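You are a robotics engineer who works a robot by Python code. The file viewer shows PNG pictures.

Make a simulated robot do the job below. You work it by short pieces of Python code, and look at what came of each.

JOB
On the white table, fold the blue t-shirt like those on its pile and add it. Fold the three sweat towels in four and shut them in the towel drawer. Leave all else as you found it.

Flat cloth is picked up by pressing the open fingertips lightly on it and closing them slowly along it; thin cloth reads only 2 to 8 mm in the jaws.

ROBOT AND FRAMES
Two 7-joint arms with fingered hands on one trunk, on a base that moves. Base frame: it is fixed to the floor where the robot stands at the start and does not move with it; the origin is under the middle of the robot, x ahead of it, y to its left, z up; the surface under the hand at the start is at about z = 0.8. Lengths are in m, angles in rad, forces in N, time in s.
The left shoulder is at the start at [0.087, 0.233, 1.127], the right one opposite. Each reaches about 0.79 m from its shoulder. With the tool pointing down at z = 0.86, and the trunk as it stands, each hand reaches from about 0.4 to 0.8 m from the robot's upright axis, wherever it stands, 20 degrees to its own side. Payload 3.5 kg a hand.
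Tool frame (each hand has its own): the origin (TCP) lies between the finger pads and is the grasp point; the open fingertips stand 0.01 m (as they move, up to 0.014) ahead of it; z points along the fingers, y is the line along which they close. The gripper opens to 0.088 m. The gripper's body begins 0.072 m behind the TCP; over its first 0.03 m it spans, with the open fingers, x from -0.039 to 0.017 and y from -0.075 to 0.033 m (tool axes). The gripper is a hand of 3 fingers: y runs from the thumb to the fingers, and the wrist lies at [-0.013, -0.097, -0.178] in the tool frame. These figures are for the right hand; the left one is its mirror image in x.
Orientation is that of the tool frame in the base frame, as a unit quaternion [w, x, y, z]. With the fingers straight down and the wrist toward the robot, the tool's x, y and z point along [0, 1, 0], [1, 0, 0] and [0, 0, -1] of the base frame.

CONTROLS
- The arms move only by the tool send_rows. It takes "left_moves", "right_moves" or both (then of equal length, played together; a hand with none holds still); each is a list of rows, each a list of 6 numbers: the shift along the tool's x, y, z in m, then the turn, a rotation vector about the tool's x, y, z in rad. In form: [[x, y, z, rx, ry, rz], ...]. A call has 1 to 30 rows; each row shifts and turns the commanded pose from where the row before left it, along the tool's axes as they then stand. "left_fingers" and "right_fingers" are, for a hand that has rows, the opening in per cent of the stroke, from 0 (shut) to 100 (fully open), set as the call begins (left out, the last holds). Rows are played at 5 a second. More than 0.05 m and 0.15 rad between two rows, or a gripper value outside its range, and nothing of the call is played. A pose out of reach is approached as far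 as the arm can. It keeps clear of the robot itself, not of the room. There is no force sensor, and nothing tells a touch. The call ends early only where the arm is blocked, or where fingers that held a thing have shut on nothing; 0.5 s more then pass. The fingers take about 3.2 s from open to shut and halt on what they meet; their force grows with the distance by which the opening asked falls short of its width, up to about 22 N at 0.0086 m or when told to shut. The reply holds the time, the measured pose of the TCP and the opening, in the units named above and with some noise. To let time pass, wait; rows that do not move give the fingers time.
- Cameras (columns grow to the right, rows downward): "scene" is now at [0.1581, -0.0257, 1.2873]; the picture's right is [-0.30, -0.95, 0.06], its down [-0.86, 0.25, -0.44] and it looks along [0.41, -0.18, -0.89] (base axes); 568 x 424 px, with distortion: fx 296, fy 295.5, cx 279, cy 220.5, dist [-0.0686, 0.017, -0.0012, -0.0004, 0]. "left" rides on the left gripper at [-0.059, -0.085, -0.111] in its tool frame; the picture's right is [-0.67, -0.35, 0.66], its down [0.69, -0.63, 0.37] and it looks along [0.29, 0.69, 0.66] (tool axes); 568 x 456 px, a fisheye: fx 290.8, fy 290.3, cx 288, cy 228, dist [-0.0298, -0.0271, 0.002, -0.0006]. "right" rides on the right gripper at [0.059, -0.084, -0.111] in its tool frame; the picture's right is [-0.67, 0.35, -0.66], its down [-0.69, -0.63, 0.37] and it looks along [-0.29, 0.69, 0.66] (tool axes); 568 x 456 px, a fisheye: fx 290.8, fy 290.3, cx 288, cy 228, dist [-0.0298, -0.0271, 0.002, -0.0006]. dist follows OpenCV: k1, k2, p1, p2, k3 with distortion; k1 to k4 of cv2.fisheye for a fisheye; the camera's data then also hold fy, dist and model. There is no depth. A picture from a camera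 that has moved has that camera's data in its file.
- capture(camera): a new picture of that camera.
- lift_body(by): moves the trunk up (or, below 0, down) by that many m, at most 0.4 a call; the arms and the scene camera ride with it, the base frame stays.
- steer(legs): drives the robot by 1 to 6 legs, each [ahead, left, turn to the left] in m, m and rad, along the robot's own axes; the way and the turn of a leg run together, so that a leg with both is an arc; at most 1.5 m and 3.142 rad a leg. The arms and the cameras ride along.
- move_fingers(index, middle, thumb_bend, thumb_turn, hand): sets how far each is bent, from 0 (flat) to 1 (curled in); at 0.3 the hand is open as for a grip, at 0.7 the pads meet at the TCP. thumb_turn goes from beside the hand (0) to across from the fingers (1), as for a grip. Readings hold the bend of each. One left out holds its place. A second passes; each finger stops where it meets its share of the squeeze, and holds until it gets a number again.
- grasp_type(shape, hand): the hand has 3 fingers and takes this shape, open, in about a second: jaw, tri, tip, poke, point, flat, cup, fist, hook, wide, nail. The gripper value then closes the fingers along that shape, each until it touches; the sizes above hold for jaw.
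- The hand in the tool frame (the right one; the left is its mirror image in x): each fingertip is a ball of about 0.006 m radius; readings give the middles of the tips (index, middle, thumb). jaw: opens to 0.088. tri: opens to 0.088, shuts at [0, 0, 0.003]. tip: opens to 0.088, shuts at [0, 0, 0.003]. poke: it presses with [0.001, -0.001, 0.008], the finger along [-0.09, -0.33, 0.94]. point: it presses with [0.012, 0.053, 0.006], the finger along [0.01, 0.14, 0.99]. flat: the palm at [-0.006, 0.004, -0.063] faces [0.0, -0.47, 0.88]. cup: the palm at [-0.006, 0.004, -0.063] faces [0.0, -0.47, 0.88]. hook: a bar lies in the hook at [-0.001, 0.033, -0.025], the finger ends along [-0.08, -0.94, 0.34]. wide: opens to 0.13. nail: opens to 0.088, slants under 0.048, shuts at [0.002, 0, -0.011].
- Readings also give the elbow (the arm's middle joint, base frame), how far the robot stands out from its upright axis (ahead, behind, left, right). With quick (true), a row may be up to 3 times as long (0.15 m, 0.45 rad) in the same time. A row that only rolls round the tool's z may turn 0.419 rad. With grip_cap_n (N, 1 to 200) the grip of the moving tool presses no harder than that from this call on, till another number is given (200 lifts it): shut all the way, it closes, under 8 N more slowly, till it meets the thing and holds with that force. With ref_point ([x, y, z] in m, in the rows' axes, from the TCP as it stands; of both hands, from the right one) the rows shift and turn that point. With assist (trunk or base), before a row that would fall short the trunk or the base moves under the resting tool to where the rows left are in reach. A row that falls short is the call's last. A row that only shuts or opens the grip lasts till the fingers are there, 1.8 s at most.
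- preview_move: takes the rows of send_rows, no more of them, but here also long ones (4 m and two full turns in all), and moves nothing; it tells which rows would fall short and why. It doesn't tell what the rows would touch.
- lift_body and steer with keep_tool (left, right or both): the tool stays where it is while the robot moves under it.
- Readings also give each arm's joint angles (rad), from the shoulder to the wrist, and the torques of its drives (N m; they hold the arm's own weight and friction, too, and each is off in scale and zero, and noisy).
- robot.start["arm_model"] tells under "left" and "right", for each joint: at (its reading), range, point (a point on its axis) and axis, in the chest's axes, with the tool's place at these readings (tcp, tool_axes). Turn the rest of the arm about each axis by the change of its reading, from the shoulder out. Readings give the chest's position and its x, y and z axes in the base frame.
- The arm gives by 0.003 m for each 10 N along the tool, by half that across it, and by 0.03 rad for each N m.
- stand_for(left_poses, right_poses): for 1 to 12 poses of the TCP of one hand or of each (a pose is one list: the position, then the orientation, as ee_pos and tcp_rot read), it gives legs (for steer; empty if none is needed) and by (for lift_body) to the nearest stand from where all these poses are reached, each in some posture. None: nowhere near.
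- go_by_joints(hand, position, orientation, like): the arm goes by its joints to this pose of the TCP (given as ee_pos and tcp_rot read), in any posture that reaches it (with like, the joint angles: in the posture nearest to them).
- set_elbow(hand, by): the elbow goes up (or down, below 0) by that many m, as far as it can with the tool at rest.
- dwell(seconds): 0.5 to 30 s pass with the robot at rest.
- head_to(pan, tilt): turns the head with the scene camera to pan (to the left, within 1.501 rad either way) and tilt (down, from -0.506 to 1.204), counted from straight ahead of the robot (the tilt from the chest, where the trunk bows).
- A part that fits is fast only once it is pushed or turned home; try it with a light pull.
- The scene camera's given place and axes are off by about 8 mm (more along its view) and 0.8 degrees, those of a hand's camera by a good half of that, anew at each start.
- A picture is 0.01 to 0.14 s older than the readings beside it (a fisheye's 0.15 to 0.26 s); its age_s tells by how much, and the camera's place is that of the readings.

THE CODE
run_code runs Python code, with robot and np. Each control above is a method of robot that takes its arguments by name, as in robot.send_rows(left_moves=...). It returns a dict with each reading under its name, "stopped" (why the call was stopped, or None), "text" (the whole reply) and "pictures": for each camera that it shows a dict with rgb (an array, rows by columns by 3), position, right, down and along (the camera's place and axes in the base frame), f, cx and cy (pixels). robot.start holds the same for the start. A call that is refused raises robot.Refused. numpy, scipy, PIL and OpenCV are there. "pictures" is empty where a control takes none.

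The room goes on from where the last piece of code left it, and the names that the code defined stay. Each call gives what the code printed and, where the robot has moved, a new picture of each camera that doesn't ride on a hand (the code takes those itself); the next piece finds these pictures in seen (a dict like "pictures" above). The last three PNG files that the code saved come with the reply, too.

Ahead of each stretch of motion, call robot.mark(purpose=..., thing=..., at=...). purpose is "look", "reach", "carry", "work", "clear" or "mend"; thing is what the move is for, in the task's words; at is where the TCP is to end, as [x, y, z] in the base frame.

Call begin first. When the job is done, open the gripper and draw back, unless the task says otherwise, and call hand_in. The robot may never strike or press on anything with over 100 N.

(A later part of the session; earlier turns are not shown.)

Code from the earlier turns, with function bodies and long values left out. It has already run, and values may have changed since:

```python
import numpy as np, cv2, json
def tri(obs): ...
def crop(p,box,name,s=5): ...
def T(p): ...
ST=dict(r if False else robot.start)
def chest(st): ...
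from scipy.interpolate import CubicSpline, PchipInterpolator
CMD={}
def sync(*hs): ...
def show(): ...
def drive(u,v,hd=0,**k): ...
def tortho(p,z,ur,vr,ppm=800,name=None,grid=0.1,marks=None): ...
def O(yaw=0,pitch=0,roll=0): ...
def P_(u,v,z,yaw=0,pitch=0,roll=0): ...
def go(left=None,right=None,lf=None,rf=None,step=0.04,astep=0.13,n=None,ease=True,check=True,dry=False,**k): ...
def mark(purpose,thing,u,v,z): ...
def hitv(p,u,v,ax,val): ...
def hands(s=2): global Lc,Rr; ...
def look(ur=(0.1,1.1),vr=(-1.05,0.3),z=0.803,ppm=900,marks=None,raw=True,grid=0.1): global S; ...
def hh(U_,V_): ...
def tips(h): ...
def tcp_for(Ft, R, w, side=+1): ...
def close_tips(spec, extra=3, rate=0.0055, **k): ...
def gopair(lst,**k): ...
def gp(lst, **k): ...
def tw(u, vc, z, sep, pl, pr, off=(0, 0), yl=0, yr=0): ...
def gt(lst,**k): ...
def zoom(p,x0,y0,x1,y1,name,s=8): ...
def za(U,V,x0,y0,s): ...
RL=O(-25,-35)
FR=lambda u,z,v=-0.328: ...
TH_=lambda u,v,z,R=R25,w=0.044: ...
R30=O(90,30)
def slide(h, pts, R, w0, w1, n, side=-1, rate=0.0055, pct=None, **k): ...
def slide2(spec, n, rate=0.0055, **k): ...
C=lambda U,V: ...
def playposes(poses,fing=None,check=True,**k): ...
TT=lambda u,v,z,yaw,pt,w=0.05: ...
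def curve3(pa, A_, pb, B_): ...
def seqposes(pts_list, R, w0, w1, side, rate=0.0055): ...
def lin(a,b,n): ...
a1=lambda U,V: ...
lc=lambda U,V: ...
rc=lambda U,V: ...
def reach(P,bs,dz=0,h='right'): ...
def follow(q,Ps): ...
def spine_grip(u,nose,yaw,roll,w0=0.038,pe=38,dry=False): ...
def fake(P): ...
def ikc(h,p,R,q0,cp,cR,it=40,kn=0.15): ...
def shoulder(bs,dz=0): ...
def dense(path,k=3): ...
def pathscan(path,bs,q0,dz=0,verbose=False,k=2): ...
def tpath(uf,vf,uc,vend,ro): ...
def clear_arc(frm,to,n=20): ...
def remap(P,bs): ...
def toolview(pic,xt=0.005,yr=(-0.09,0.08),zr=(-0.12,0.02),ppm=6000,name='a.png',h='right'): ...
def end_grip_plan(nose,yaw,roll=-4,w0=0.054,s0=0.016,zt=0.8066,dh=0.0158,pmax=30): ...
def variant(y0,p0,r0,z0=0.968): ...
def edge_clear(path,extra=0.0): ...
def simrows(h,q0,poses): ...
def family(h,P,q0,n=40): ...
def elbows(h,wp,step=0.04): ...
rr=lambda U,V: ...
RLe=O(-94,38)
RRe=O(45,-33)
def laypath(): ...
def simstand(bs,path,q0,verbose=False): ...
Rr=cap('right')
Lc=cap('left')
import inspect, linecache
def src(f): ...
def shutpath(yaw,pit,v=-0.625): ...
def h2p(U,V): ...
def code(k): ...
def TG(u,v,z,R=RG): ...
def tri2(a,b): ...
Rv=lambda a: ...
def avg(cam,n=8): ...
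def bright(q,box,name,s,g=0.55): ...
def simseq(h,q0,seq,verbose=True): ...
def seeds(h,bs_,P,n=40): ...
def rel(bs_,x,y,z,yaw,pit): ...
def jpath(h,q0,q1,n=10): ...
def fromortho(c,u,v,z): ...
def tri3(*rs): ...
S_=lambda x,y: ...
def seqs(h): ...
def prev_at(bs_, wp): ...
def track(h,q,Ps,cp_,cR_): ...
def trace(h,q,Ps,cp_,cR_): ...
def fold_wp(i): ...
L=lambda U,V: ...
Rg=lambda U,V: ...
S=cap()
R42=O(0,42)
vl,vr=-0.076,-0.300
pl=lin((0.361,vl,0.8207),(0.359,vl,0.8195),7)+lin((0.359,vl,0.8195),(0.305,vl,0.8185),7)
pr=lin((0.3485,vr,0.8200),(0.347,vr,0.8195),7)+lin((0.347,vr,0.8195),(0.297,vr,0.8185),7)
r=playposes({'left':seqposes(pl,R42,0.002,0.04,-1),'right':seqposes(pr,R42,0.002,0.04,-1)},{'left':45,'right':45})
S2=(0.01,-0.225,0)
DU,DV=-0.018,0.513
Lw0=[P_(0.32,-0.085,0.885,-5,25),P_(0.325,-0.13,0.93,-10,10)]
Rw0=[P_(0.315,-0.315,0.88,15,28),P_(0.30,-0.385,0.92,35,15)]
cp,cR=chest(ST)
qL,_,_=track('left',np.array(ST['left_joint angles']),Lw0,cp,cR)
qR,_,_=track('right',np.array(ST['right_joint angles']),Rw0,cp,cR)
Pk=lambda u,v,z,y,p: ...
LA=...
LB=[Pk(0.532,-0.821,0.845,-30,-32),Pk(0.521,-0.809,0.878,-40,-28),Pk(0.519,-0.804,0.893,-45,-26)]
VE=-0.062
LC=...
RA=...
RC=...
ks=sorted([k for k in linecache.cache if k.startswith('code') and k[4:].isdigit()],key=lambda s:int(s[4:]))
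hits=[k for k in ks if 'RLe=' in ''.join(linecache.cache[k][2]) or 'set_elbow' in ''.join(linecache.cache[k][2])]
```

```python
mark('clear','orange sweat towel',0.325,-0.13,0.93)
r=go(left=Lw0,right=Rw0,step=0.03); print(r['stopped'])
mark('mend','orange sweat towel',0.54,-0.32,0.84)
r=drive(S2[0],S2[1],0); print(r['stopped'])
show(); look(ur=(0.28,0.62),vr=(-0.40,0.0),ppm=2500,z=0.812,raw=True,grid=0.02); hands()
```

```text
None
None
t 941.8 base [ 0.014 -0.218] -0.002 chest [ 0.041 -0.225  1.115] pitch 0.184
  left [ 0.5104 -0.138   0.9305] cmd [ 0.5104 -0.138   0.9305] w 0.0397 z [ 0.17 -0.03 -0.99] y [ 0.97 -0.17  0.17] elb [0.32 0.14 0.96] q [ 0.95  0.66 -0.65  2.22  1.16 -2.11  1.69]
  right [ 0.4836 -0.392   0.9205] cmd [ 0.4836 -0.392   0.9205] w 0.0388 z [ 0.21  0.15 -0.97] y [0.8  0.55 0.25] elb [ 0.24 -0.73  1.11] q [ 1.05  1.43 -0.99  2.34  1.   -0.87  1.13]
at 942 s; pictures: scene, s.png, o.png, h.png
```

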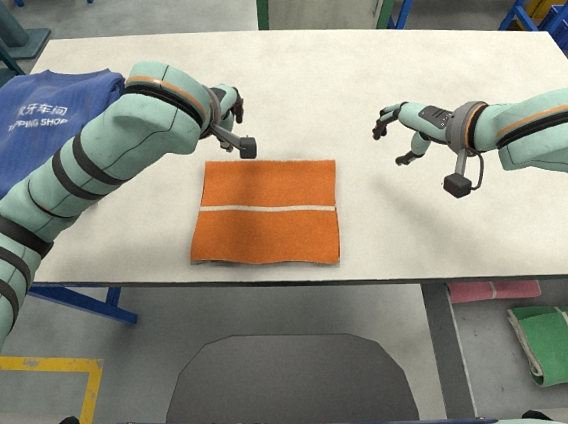

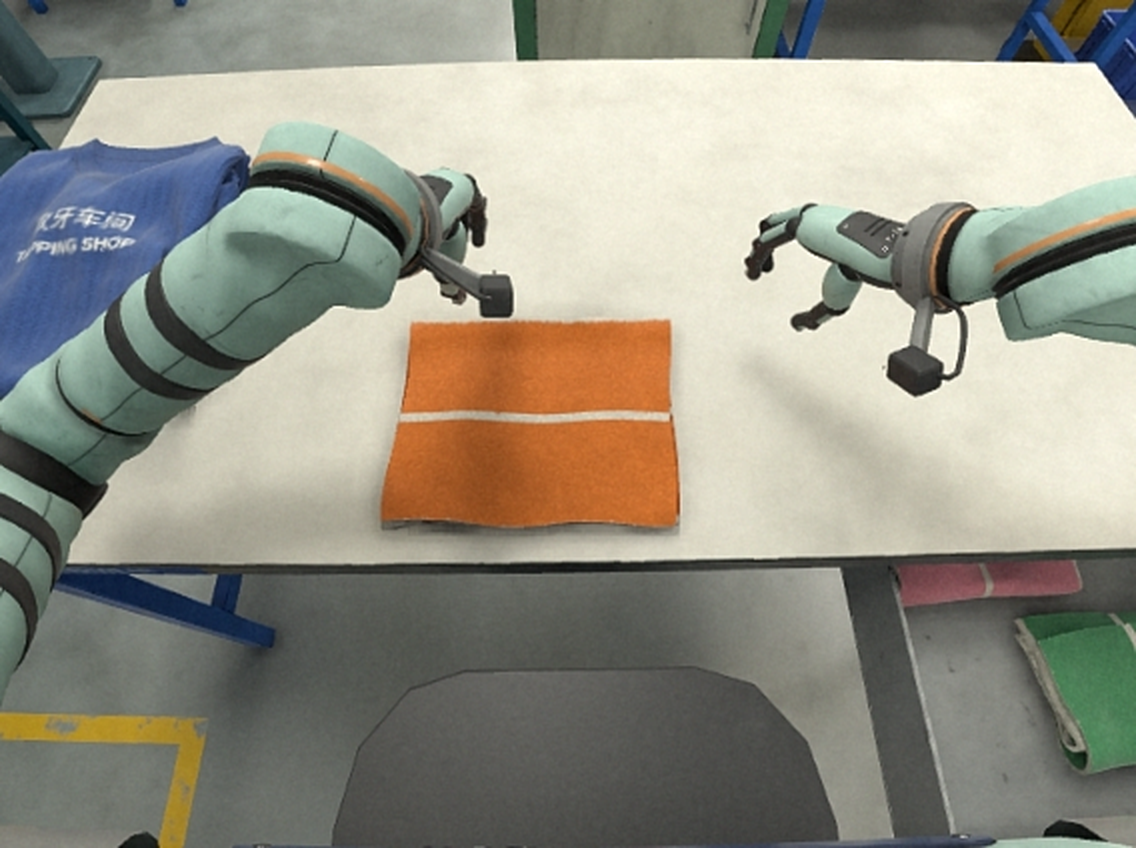

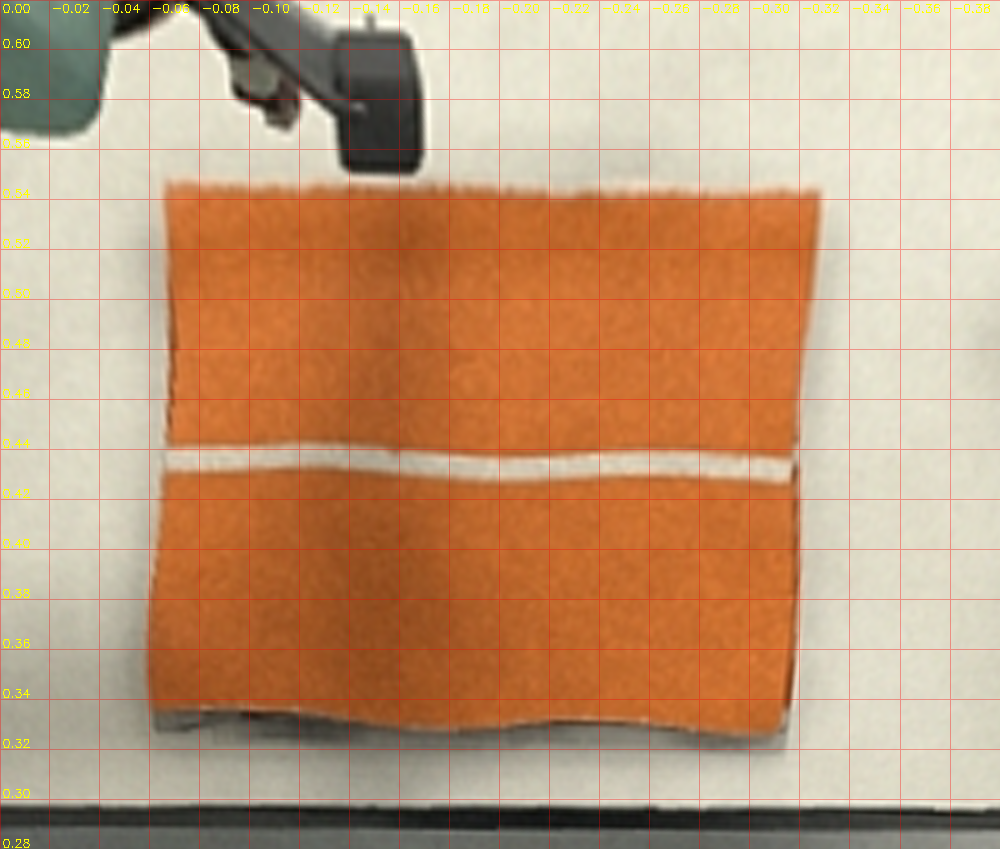

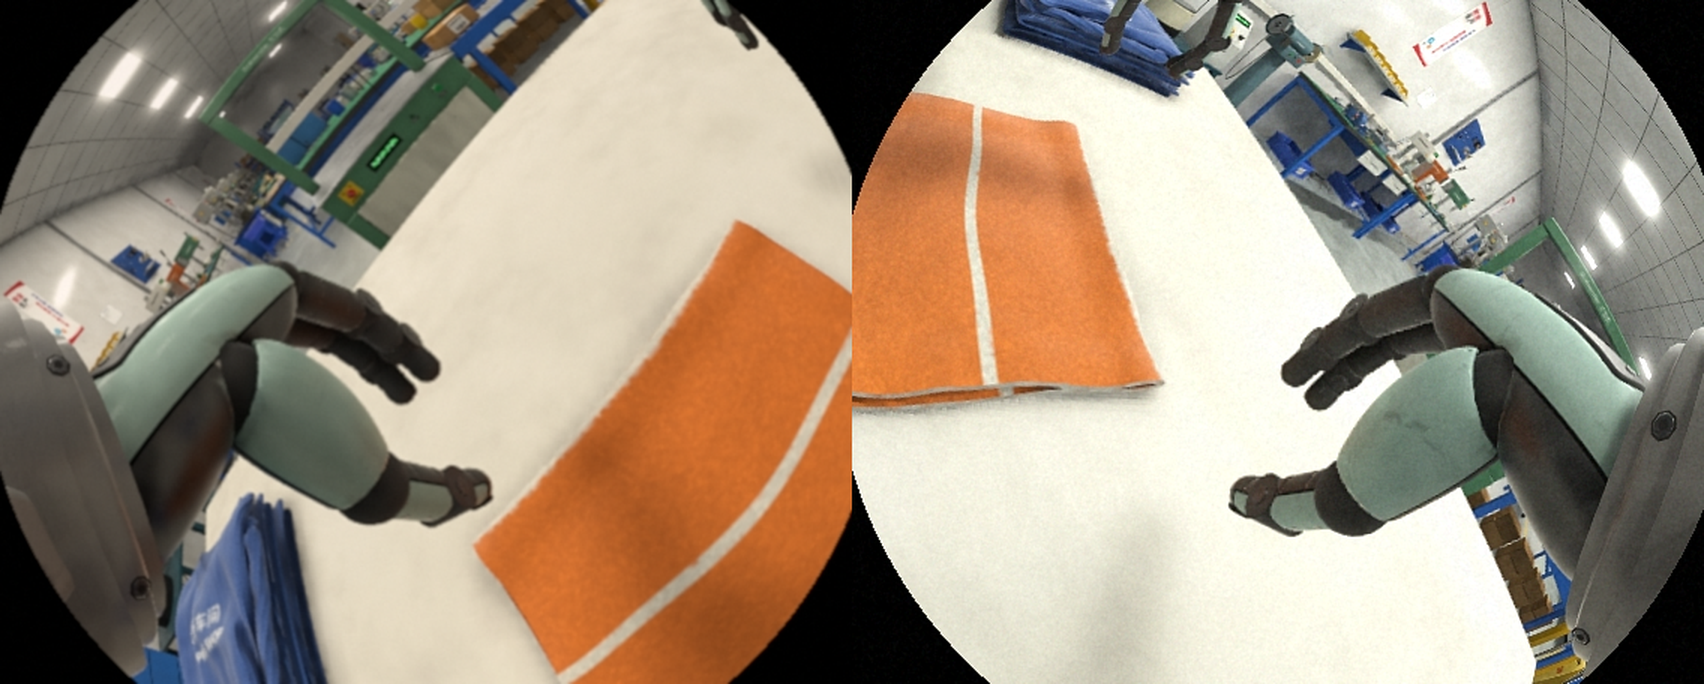

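```python
X=tri([(S,*h2p(669,320)),(Lc,*hh(738,221)),(Rr,*hh(1165-852,383))]); print(T(X[0]).round(4),np.round(X[1],4))
X2=tri([(S,*h2p(411,323)),(Lc,*hh(475,545)),(Rr,*hh(1075-852,123))]); print(T(X2[0]).round(4),np.round(X2[1],4))
crop(Rr,(130,215,230,285),'a.png',9)
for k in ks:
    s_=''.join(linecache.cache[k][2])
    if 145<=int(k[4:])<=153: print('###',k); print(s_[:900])
```

```text
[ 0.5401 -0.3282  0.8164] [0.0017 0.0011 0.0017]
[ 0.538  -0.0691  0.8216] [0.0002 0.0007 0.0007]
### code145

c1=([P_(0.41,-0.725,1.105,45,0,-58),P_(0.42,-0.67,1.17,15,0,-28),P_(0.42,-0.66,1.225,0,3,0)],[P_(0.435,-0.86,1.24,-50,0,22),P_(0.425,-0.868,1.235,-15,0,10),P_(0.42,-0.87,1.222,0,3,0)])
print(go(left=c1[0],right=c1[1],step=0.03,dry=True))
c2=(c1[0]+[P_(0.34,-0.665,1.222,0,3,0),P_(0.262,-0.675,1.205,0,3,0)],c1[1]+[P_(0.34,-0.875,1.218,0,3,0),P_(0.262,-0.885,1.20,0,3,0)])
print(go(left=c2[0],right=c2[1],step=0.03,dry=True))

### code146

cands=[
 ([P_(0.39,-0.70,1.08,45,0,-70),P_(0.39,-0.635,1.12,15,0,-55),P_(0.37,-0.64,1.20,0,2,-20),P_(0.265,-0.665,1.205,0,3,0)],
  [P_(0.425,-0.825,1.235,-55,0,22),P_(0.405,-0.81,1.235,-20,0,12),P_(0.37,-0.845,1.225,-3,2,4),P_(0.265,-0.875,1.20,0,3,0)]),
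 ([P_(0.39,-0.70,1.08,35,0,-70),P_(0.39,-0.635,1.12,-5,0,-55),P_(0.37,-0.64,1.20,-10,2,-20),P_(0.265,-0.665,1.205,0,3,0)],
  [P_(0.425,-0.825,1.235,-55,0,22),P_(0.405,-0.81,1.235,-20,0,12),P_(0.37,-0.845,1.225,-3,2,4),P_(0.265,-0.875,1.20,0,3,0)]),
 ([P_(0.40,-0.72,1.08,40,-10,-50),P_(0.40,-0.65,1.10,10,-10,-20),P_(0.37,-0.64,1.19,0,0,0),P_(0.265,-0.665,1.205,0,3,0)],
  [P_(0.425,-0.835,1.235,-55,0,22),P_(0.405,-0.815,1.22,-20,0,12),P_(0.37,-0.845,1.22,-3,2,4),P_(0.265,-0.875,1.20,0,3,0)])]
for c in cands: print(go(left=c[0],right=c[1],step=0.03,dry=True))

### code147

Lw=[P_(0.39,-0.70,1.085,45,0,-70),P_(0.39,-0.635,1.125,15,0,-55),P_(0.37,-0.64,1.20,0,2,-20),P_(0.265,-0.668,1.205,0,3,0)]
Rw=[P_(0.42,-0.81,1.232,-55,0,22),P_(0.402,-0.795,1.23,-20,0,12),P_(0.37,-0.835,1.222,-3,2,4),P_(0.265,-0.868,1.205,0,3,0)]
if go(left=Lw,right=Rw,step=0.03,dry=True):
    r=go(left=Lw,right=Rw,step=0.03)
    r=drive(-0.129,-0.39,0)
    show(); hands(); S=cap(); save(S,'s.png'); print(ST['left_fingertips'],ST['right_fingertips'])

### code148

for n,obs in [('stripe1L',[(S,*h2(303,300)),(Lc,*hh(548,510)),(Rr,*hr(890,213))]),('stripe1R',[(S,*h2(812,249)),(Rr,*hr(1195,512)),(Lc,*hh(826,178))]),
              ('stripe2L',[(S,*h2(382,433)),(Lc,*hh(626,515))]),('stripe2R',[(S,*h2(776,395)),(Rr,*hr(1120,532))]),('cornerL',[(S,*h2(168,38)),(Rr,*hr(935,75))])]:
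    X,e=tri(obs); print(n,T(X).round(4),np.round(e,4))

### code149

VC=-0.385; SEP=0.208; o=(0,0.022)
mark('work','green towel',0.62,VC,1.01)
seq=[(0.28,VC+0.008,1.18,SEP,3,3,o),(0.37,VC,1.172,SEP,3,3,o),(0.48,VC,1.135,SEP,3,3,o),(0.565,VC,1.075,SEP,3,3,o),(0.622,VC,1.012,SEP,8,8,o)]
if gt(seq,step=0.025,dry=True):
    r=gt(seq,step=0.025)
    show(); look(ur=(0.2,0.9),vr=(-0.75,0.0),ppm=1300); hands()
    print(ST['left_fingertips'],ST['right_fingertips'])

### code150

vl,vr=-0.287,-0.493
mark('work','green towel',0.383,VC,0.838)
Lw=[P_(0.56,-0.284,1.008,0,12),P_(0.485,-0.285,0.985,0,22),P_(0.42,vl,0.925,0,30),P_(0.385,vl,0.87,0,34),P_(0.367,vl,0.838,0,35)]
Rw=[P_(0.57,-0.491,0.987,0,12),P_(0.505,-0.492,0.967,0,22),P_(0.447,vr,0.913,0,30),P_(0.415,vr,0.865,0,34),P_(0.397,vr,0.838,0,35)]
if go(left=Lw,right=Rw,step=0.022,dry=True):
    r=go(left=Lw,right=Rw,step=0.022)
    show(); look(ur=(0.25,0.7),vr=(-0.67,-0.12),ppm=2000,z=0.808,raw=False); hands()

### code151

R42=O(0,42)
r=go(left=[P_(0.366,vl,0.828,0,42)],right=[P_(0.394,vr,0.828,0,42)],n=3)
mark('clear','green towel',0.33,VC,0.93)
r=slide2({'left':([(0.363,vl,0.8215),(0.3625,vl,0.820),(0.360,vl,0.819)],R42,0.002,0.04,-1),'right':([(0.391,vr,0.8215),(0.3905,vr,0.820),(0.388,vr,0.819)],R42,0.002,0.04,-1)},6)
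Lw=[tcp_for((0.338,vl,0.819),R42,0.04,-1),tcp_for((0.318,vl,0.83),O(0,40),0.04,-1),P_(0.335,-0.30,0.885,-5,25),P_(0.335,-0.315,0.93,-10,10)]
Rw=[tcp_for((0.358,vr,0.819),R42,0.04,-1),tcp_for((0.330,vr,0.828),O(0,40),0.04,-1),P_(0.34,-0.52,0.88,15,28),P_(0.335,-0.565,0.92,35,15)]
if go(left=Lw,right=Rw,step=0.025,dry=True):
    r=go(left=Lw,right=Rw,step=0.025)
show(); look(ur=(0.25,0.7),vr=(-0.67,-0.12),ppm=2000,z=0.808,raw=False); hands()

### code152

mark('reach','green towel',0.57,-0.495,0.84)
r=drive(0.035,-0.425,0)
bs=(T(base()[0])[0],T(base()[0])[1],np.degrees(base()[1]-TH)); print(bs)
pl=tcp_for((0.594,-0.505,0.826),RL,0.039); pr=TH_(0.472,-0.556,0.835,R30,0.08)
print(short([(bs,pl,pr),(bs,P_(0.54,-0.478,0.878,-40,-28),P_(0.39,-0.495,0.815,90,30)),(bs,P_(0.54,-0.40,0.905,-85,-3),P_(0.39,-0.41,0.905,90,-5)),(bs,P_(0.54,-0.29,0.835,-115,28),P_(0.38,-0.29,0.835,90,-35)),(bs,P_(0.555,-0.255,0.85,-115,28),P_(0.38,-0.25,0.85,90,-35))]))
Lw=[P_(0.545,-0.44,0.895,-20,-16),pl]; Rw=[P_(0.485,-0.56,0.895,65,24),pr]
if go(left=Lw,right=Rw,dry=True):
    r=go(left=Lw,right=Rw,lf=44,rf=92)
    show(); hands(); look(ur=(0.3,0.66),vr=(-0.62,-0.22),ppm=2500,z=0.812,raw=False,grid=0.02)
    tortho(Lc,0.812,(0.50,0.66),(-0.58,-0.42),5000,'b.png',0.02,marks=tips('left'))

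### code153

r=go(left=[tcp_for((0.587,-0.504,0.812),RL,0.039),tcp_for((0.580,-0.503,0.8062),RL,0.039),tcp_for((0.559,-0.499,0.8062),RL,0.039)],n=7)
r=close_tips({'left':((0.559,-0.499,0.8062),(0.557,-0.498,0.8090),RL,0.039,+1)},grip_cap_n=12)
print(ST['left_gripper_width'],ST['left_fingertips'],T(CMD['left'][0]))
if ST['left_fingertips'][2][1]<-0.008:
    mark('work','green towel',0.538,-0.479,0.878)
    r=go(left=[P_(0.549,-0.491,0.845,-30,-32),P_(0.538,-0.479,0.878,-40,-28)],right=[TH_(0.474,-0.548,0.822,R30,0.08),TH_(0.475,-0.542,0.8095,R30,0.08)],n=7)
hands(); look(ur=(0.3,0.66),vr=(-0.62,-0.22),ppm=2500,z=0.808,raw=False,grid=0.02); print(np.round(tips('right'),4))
at 942 s; pictures: a.png
```

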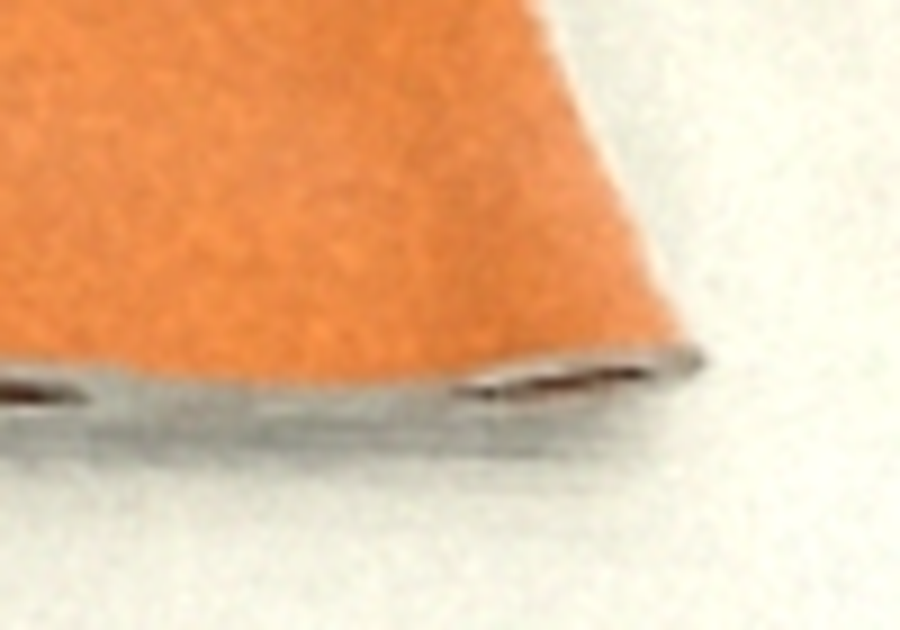

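```python
du,dv=-0.030,0.190
F=lambda u,v,z: tcp_for((u+du,v+dv,z),RL,0.039)
Q=lambda u,v,z,y,p:P_(u+du,v+dv,z,y,p)
Lw=[Q(0.555,-0.44,0.895,-20,-16),F(0.594,-0.505,0.826)]; Rw=[P_(0.455,-0.378,0.895,65,24),TH_(0.438,-0.365,0.835,R30,0.08)]
cp,cR=chest(ST); print(elbows('left',Lw))
if go(left=Lw,right=Rw,dry=True):
    mark('mend','orange sweat towel',0.535,-0.31,0.825)
    r=go(left=Lw,right=Rw,lf=44,rf=92); print(r['stopped'])
show(); hands()
tortho(Lc,0.8164,(0.47,0.62),(-0.39,-0.24),5000,'b.png',0.02,marks=tips('left'))
crop(Rr,(70,100,400,400),'a.png',3); print(np.round(tips('left'),4),np.round(tips('right'),4))
```

```text
(array([0.96, 0.96, 0.97, 0.98, 0.99, 1.  , 1.01, 1.03, 1.04]), array([2.16, 2.06, 1.93, 1.77, 1.6 , 1.39, 1.13, 0.86, 0.67]), array([-2.13, -2.17, -2.19, -2.18, -2.17, -2.15, -2.11, -2.05, -1.98]), 0.0003)
10 every row is in reach
None
t 944.8 base [ 0.014 -0.218] -0.002 chest [ 0.042 -0.226  1.115] pitch 0.184
  left [ 0.5472 -0.3061  0.8424] cmd [ 0.5466 -0.3069  0.8431] w 0.0389 z [-0.52  0.24 -0.82] y [ 0.74 -0.35 -0.58] elb [ 0.37 -0.1   1.04] q [ 1.48 -0.02 -0.76  0.73  1.54 -2.01  1.11]
  right [ 0.4376 -0.3269  0.8604] cmd [ 0.438  -0.3267  0.8606] w 0.08 z [ 0.    0.5  -0.86] y [0.   0.86 0.5 ] elb [ 0.25 -0.7   1.02] q [ 0.84  1.15 -0.92  1.92  2.52 -0.79 -1.09]
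[[ 0.5627 -0.3197  0.8253]
 [ 0.5676 -0.3058  0.8264]
 [ 0.526  -0.2966  0.8554]] [[ 0.4334 -0.2872  0.879 ]
 [ 0.447  -0.2855  0.8802]
 [ 0.4375 -0.3661  0.8349]]
at 945 s; pictures: scene, h.png, b.png, a.png
```

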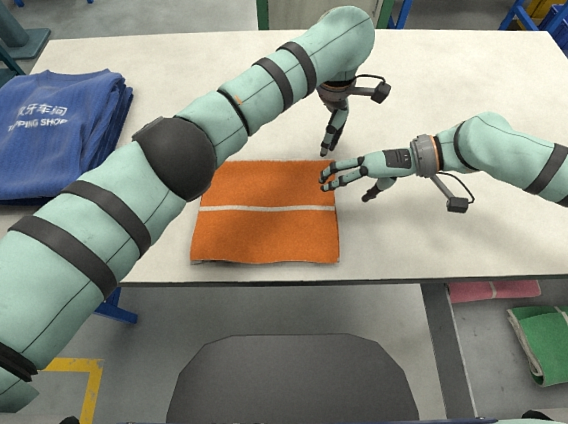

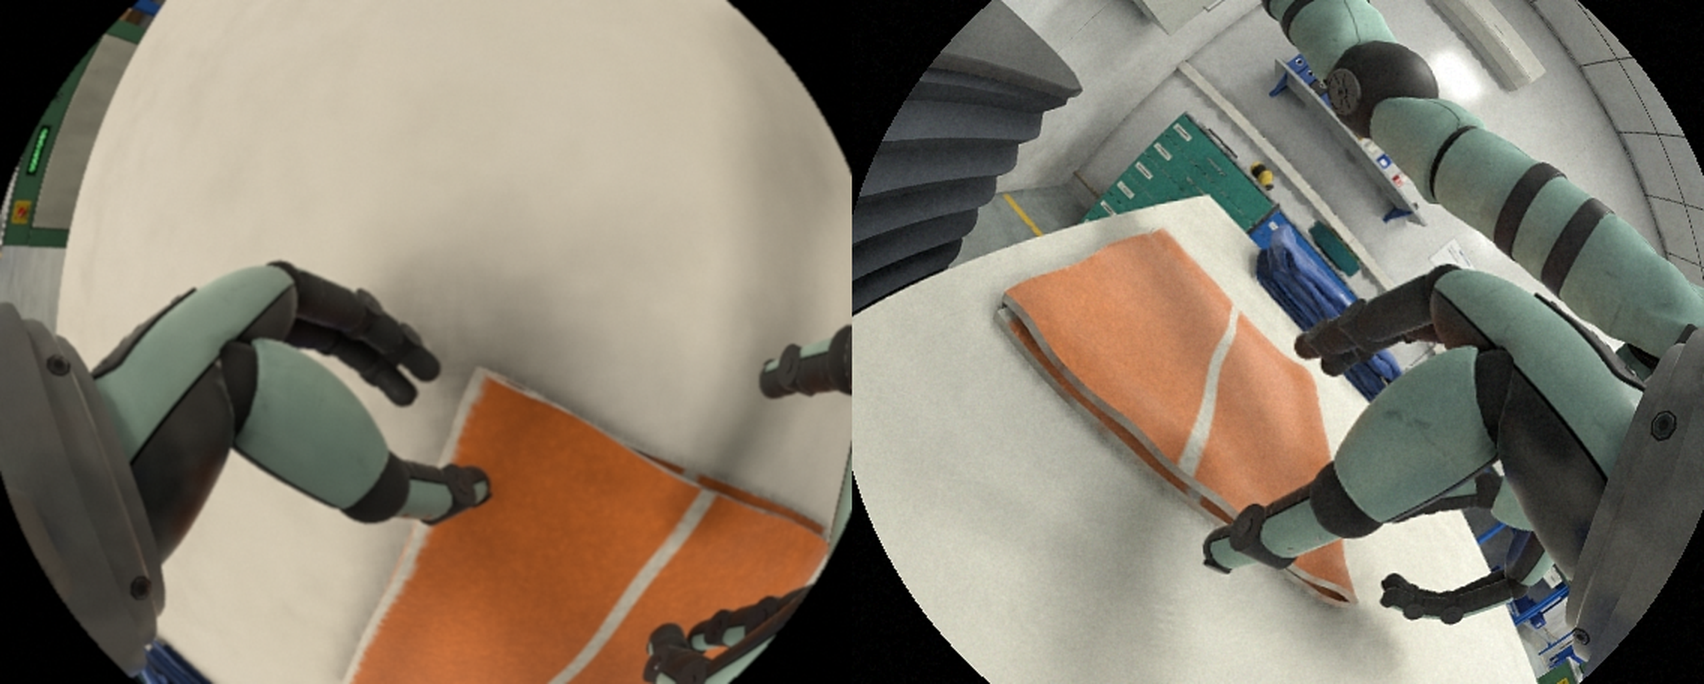

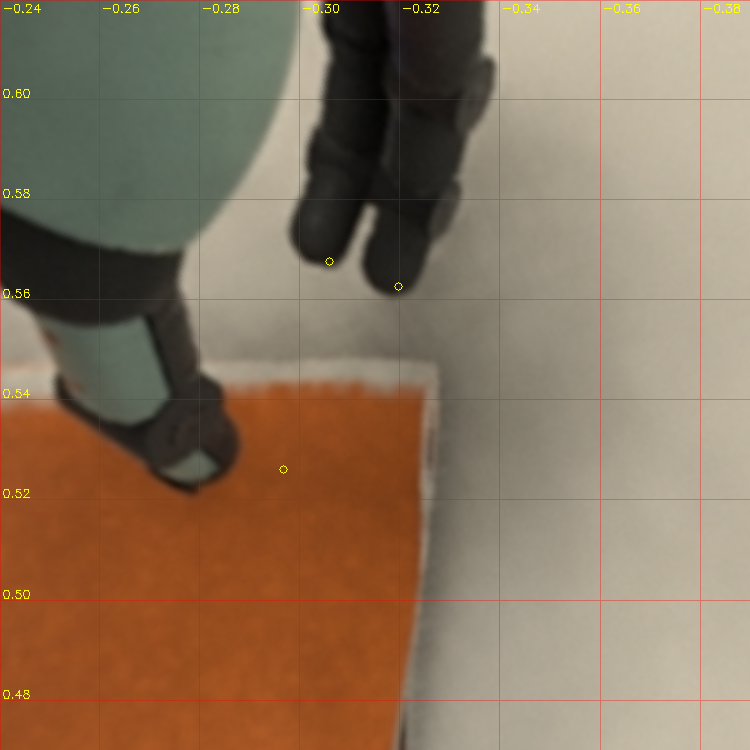

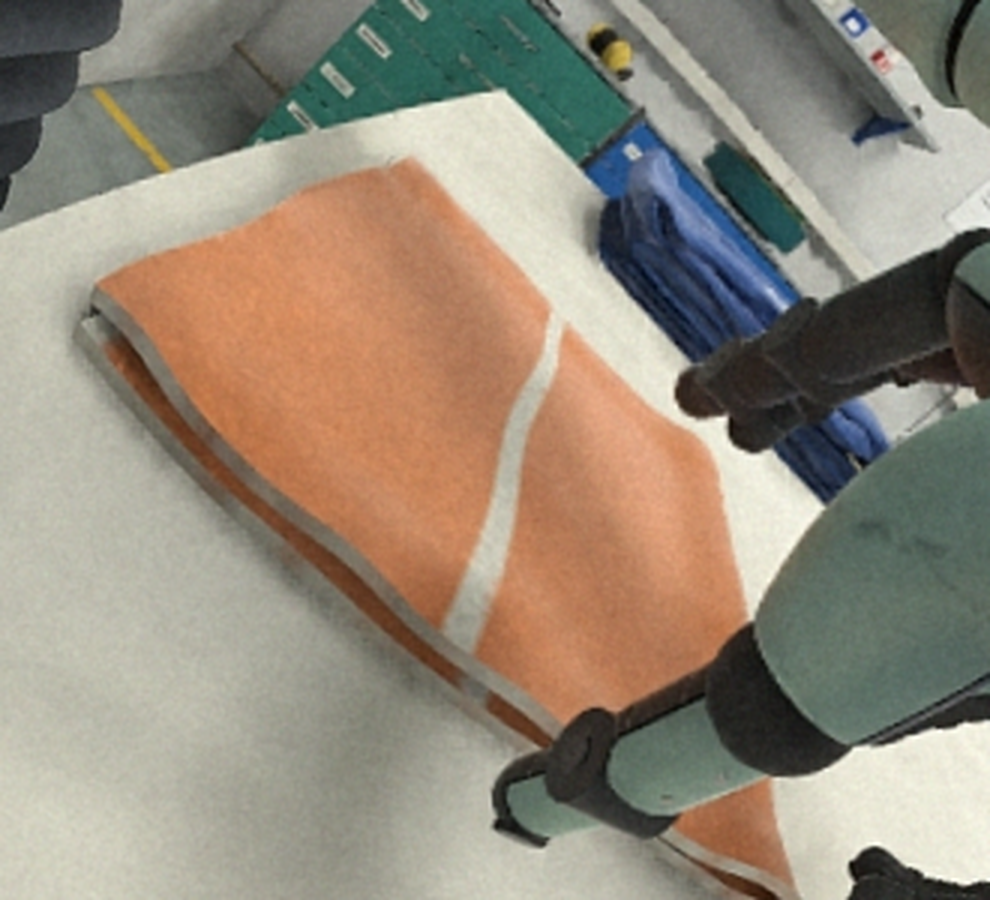

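```python
X=tri([(Lc,*hh(480,367)),(Rr,*hh(1357-852,602))]); print(T(X[0]).round(4),np.round(X[1],4))
sync(); du,dv=-0.027,0.190
r=go(left=[F(0.588,-0.504,0.812),F(0.582,-0.503,0.8062),F(0.559,-0.499,0.8062)],n=7)
r=close_tips({'left':((0.559+du,-0.499+dv,0.8062),(0.557+du,-0.498+dv,0.8090),RL,0.039,+1)},grip_cap_n=12)
print(ST['left_gripper_width'],ST['left_fingertips'],T(CMD['left'][0]))
ft=ST['left_fingertips']
if ft[0][1]-ft[2][1]>0.009:
    mark('mend','orange sweat towel',0.536+du,-0.474+dv,0.893)
    r=go(left=[Q(0.549,-0.491,0.845,-30,-32),Q(0.538,-0.479,0.878,-40,-28),Q(0.536,-0.474,0.893,-45,-26)],
         right=[TH_(0.443,-0.358,0.822,R30,0.08),TH_(0.447,-0.352,0.8105,R30,0.08),TH_(0.449,-0.348,0.8078,R30,0.08)],n=9)
show(); hands(); crop(Rr,(70,150,400,430),'a.png',3); print(np.round(tips('right'),4))
look(ur=(0.28,0.62),vr=(-0.40,0.0),ppm=2500,z=0.808,raw=False,grid=0.02)
```

```text
[ 0.5469 -0.3271  0.8127] [0.0006 0.0006]
0.0 [[-0.0074, 0.0014, 0.0038], [0.0086, 0.0014, 0.0051], [0.0, -0.0132, 0.0039]] [ 0.5264 -0.3063  0.8155]
t 951.3 base [ 0.014 -0.218] -0.002 chest [ 0.042 -0.226  1.114] pitch 0.185
  left [ 0.5084 -0.2833  0.8932] cmd [ 0.509 -0.284  0.893] w 0.0 z [-0.31  0.31 -0.9 ] y [ 0.64 -0.63 -0.44] elb [ 0.38 -0.02  1.01] q [ 1.36  0.21 -0.79  1.36  1.71 -2.16  1.14]
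  right [ 0.4494 -0.3096  0.8333] cmd [ 0.449  -0.3097  0.8334] w 0.08 z [-0.    0.5  -0.87] y [-0.    0.87  0.5 ] elb [ 0.27 -0.68  1.  ] q [ 0.87  1.06 -0.98  1.83  2.49 -0.79 -1.12]
[[ 0.4449 -0.2699  0.8516]
 [ 0.4585 -0.268   0.8528]
 [ 0.4496 -0.3491  0.8081]]
at 952 s; pictures: scene, h.png, a.png, o.png
```

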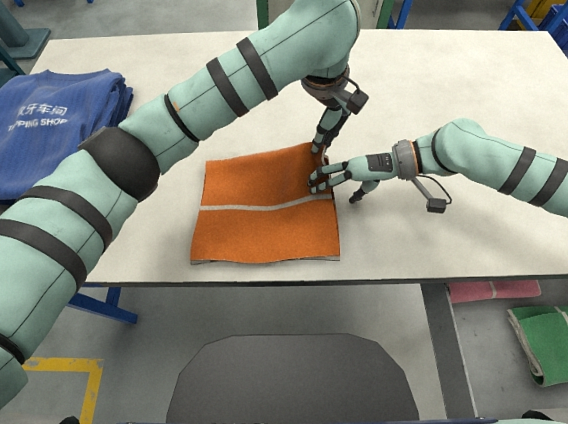

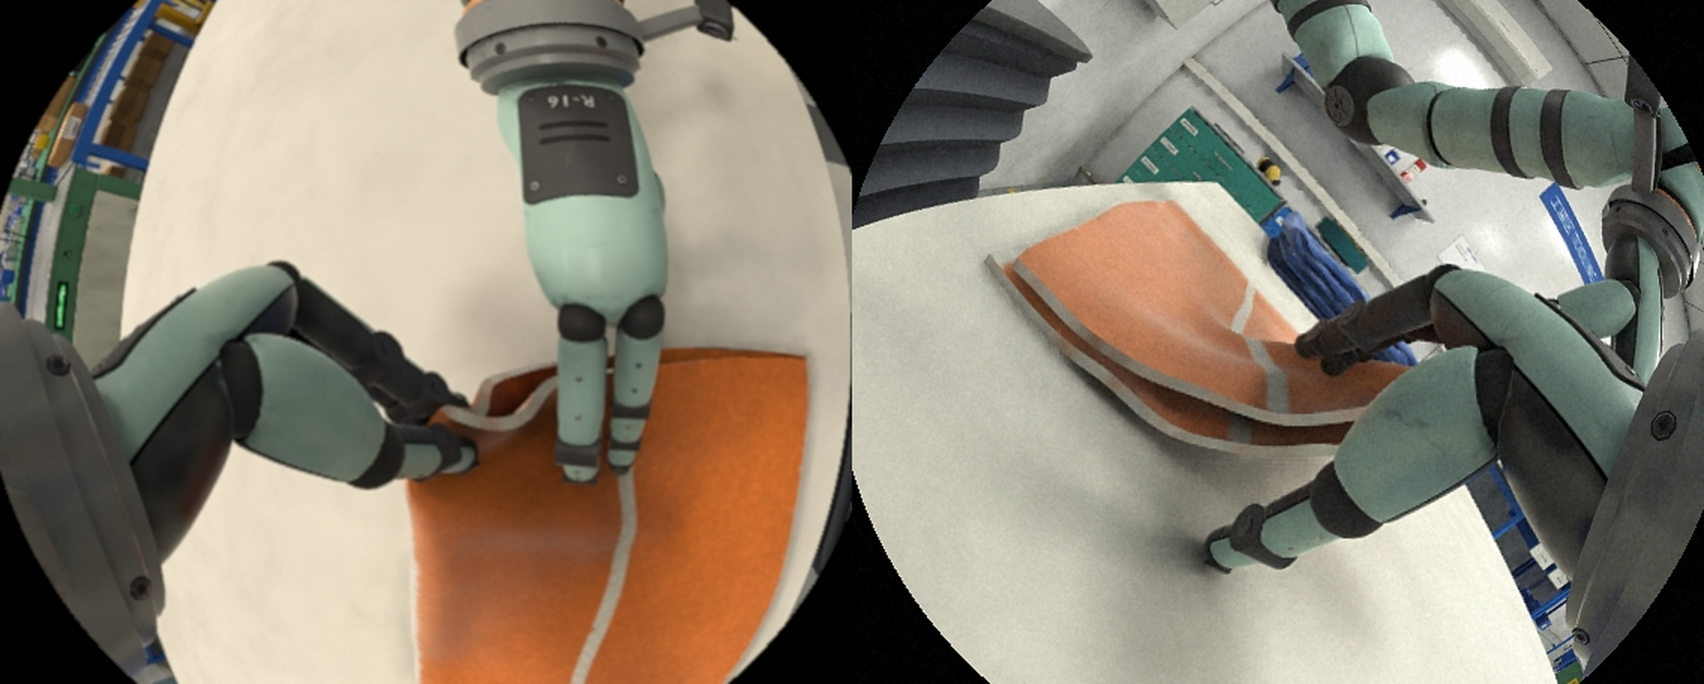

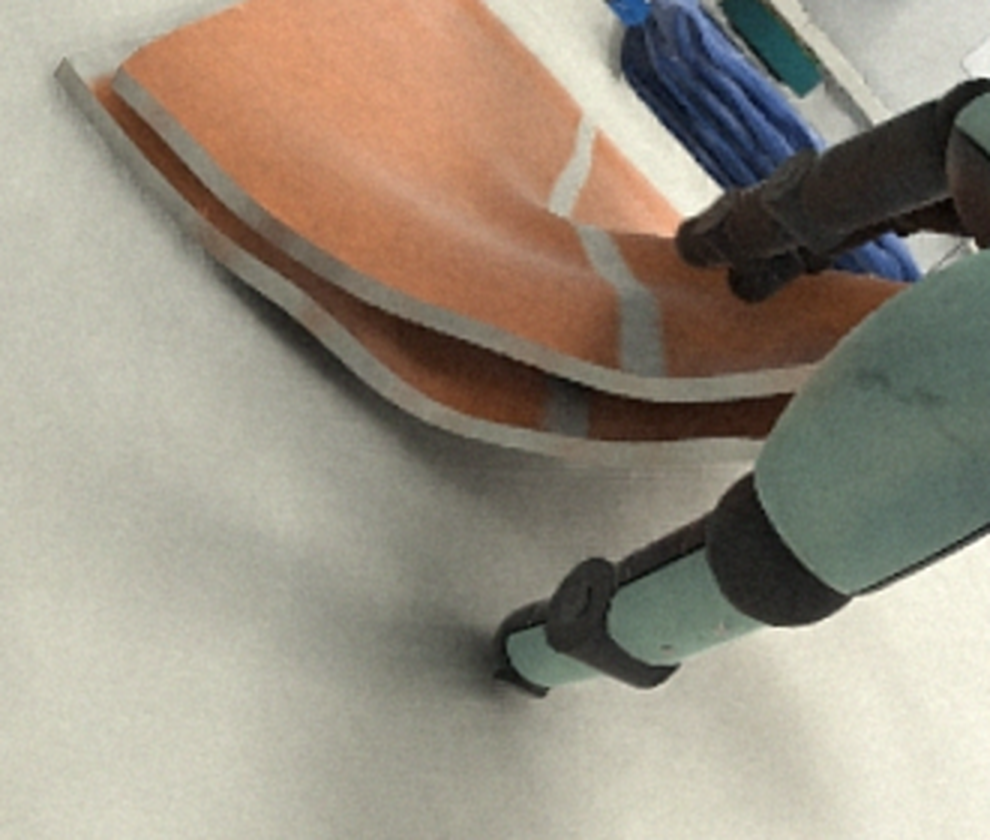

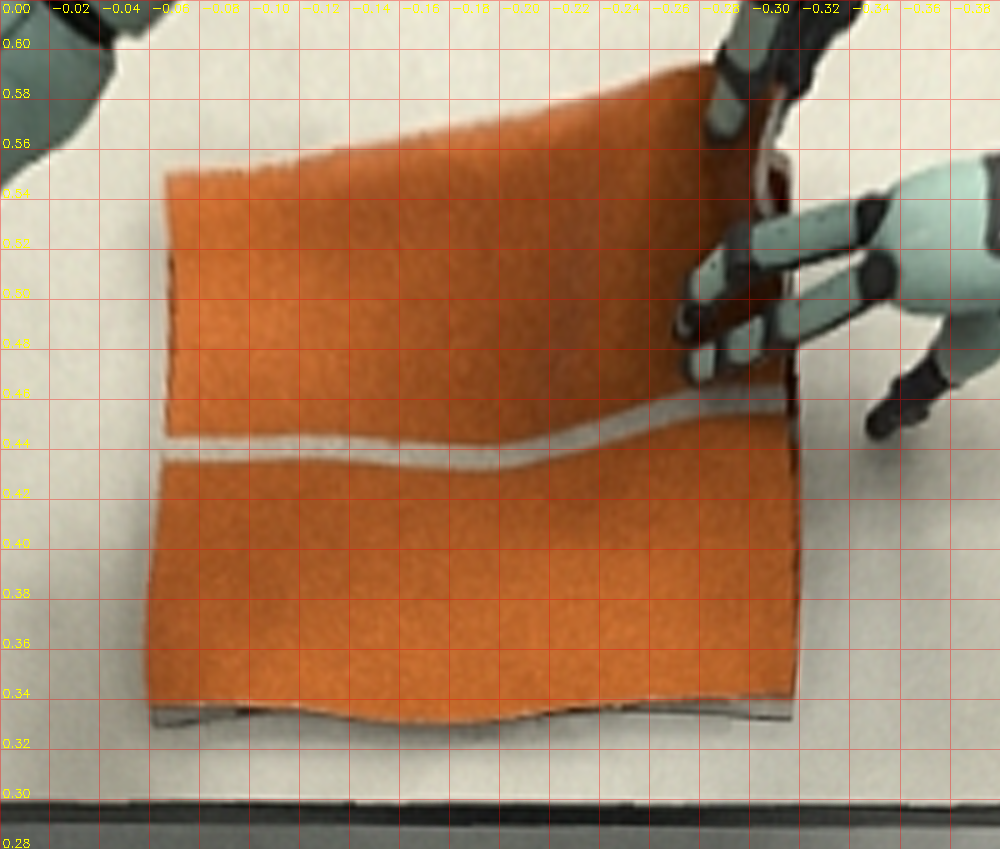

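```python
R6=Rr
a=lambda U,V:(R6,*za(U,V,70,150,3))
for U,V in [(58,80),(215,255),(330,350),(420,420),(500,448),(570,462),(660,462),(755,460)]: print('low',np.round(hitv(*a(U,V),1,-0.316),4),np.round(hitv(*a(U,V),1,-0.320),4))
for U,V in [(118,72),(300,240),(450,315),(560,358),(640,378),(730,376),(810,366)]: print('top',np.round(hitv(*a(U,V),1,-0.304),4),np.round(hitv(*a(U,V),1,-0.312),4))
```

```text
low [ 0.3358 -0.316   0.7991] [ 0.3376 -0.32    0.802 ]
low [ 0.3791 -0.316   0.7989] [ 0.3795 -0.32    0.8017]
low [ 0.4046 -0.316   0.8013] [ 0.4042 -0.32    0.8041]
low [ 0.4242 -0.316   0.803 ] [ 0.4231 -0.32    0.8057]
low [ 0.4373 -0.316   0.8095] [ 0.4358 -0.32    0.812 ]
low [ 0.4475 -0.316   0.8166] [ 0.4456 -0.32    0.8188]
low [ 0.4579 -0.316   0.8281] [ 0.4557 -0.32    0.83  ]
low [ 0.4689 -0.316   0.8404] [ 0.4663 -0.32    0.8419]
top [ 0.341  -0.304   0.8023] [ 0.3439 -0.312   0.8073]
top [ 0.3883 -0.304   0.806 ] [ 0.3883 -0.312   0.8107]
top [ 0.4166 -0.304   0.8161] [ 0.415  -0.312   0.8202]
top [ 0.4356 -0.304   0.8246] [ 0.4329 -0.312   0.8282]
top [ 0.4482 -0.304   0.8323] [ 0.4447 -0.312   0.8355]
top [ 0.4588 -0.304   0.8444] [ 0.4547 -0.312   0.8469]
top [ 0.4673 -0.304   0.8563] [ 0.4627 -0.312   0.8581]
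at 952 s; pictures: none, as the robot has not moved
```

```python
path=[((0.454,-0.343,0.8078),94),((0.456,-0.333,0.8076),97),((0.456,-0.323,0.8076),98),((0.455,-0.314,0.8076),98),((0.452,-0.307,0.8078),97),((0.448,-0.303,0.808),96)]
w=0.080; PR=[]
for i,(p,y) in enumerate(path):
    w=max(0.056,w-0.0055); PR.append(tcp_for(p,O(y,30),w,-1))
mark('mend','orange sweat towel',0.366,-0.296,0.815)
r=playposes({'right':PR},{'right':0.056/0.088*100}); print(r['stopped'])
print(ST['right_gripper_width'],np.round(tips('right'),4))
hands(); crop(Rr,(70,150,400,430),'a.png',3)
```

```text
None
0.0556 [[ 0.4374 -0.2448  0.8407]
 [ 0.4511 -0.2447  0.8417]
 [ 0.4486 -0.304   0.8081]]
at 953 s; pictures: scene, h.png, a.png
```

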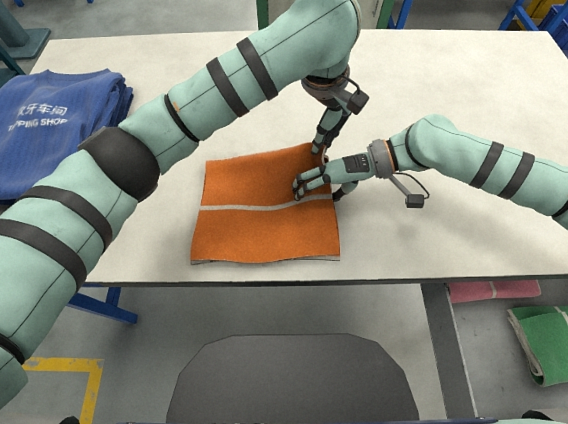

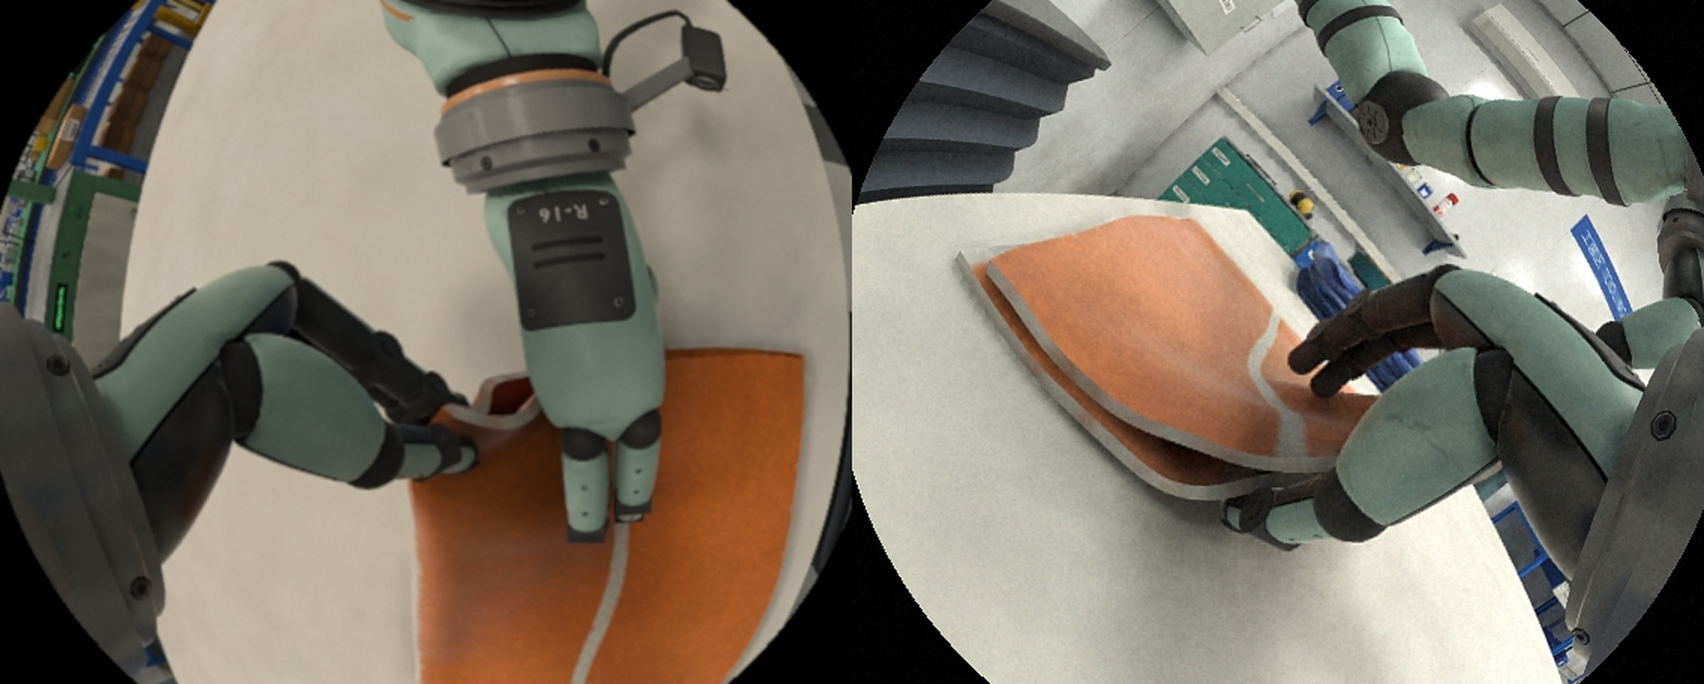

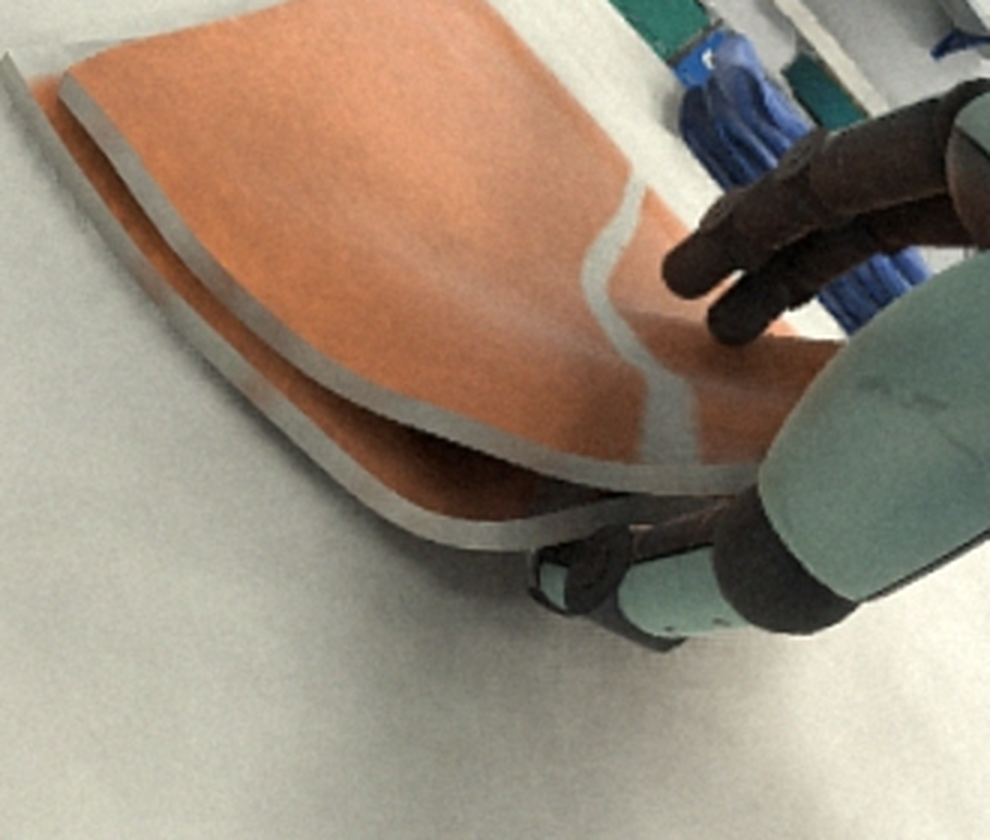

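```python
n=12; pts=np.array([(0.448,-0.303,0.808),(0.440,-0.3005,0.811),(0.408,-0.301,0.8095),(0.369,-0.302,0.8085)])
d=np.r_[0,np.cumsum(np.linalg.norm(np.diff(pts,axis=0),axis=1))]; d/=d[-1]; fp=PchipInterpolator(d,pts)
tt=(np.arange(1,n+1)/n)**1.2
PR=[tcp_for(fp(t),O(96-6*t,30),max(0.028,0.056-0.0055*(i+1)),-1) for i,t in enumerate(tt)]
r=playposes({'right':PR},{'right':0.028/0.088*100}); print(r['stopped'])
print(ST['right_gripper_width'],np.round(tips('right'),4))
hands(); crop(Rr,(70,150,400,430),'a.png',3); look(ur=(0.28,0.62),vr=(-0.40,0.0),ppm=2500,z=0.808,raw=False,grid=0.02)
```

```text
STOPPED: stopped in row 8 (right hand): the held thing left the tool; the commanded pose is now the measured one
time: 954.9
left_ee_pos: [0.5661, -0.1328, 0.8936]
left_tcp_rot: [-0.192, 0.839, 0.496, -0.115]
left_gripper_width: 0.0
left_shape: jaw
left_bend: [0.7, 0.7, 0.7, 1.0]
left_fingertips: [[-0.0079, 0.0014, 0.0031], [0.0059, 0.0028, 0.0053], [-0.0008, -0.0129, 0.0046]]
left_joint angles: [1.361, 0.209, -0.791, 1.36, 1.712, -2.164, 1.138]
left_joint torques: [15.83, 2.03, 4.45, 3.77, -0.08, -0.02, -0.02]
left_elbow: [0.372, 0.083, 1.014]
right_ee_pos: [0.469, -0.1625, 0.8218]
right_tcp_rot: [-0.043, -0.157, 0.953, 0.256]
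right_gripper_width: 0.0262
right_shape: jaw
right_bend: [0.58, 0.58, 0.59, 1.0]
right_fingertips: [[0.0058, 0.0191, 0.0034], [-0.0084, 0.0195, 0.0023], [-0.0008, -0.02, 0.0022]]
right_joint angles: [0.84, 1.042, -1.037, 1.944, 2.374, -0.691, -1.107]
right_joint torques: [9.75, 4.94, 5.28, 1.74, 0.34, 0.12, -0.04]
right_elbow: [0.439, -0.586, 0.994]
right joints allow a turn about the tool's z of: [0.349, -1.396]
trunk travel left (down, up): [-0.194, 0.261]
robot x, y, heading: [0.0736, -0.2057, 0.277]
stands out: [0.55, 0.26, 0.3, 0.53]
chest position: [0.1021, -0.2058, 1.1151]
chest axes: [[0.9455, 0.2696, -0.1825], [-0.2739, 0.9617, 0.0012], [0.1758, 0.0488, 0.9832]]
head pan, tilt: [0.002, 0.918]
stopped in row 8 (right hand): the held thing left the tool; the commanded pose is now the measured one
stopped in row 8 (right hand): the held thing left the tool; the commanded pose is now the measured one
0.0262 [[ 0.3995 -0.2674  0.8284]
 [ 0.4137 -0.267   0.8296]
 [ 0.4077 -0.3015  0.8099]]
at 955 s; pictures: scene, h.png, a.png, o.png
```

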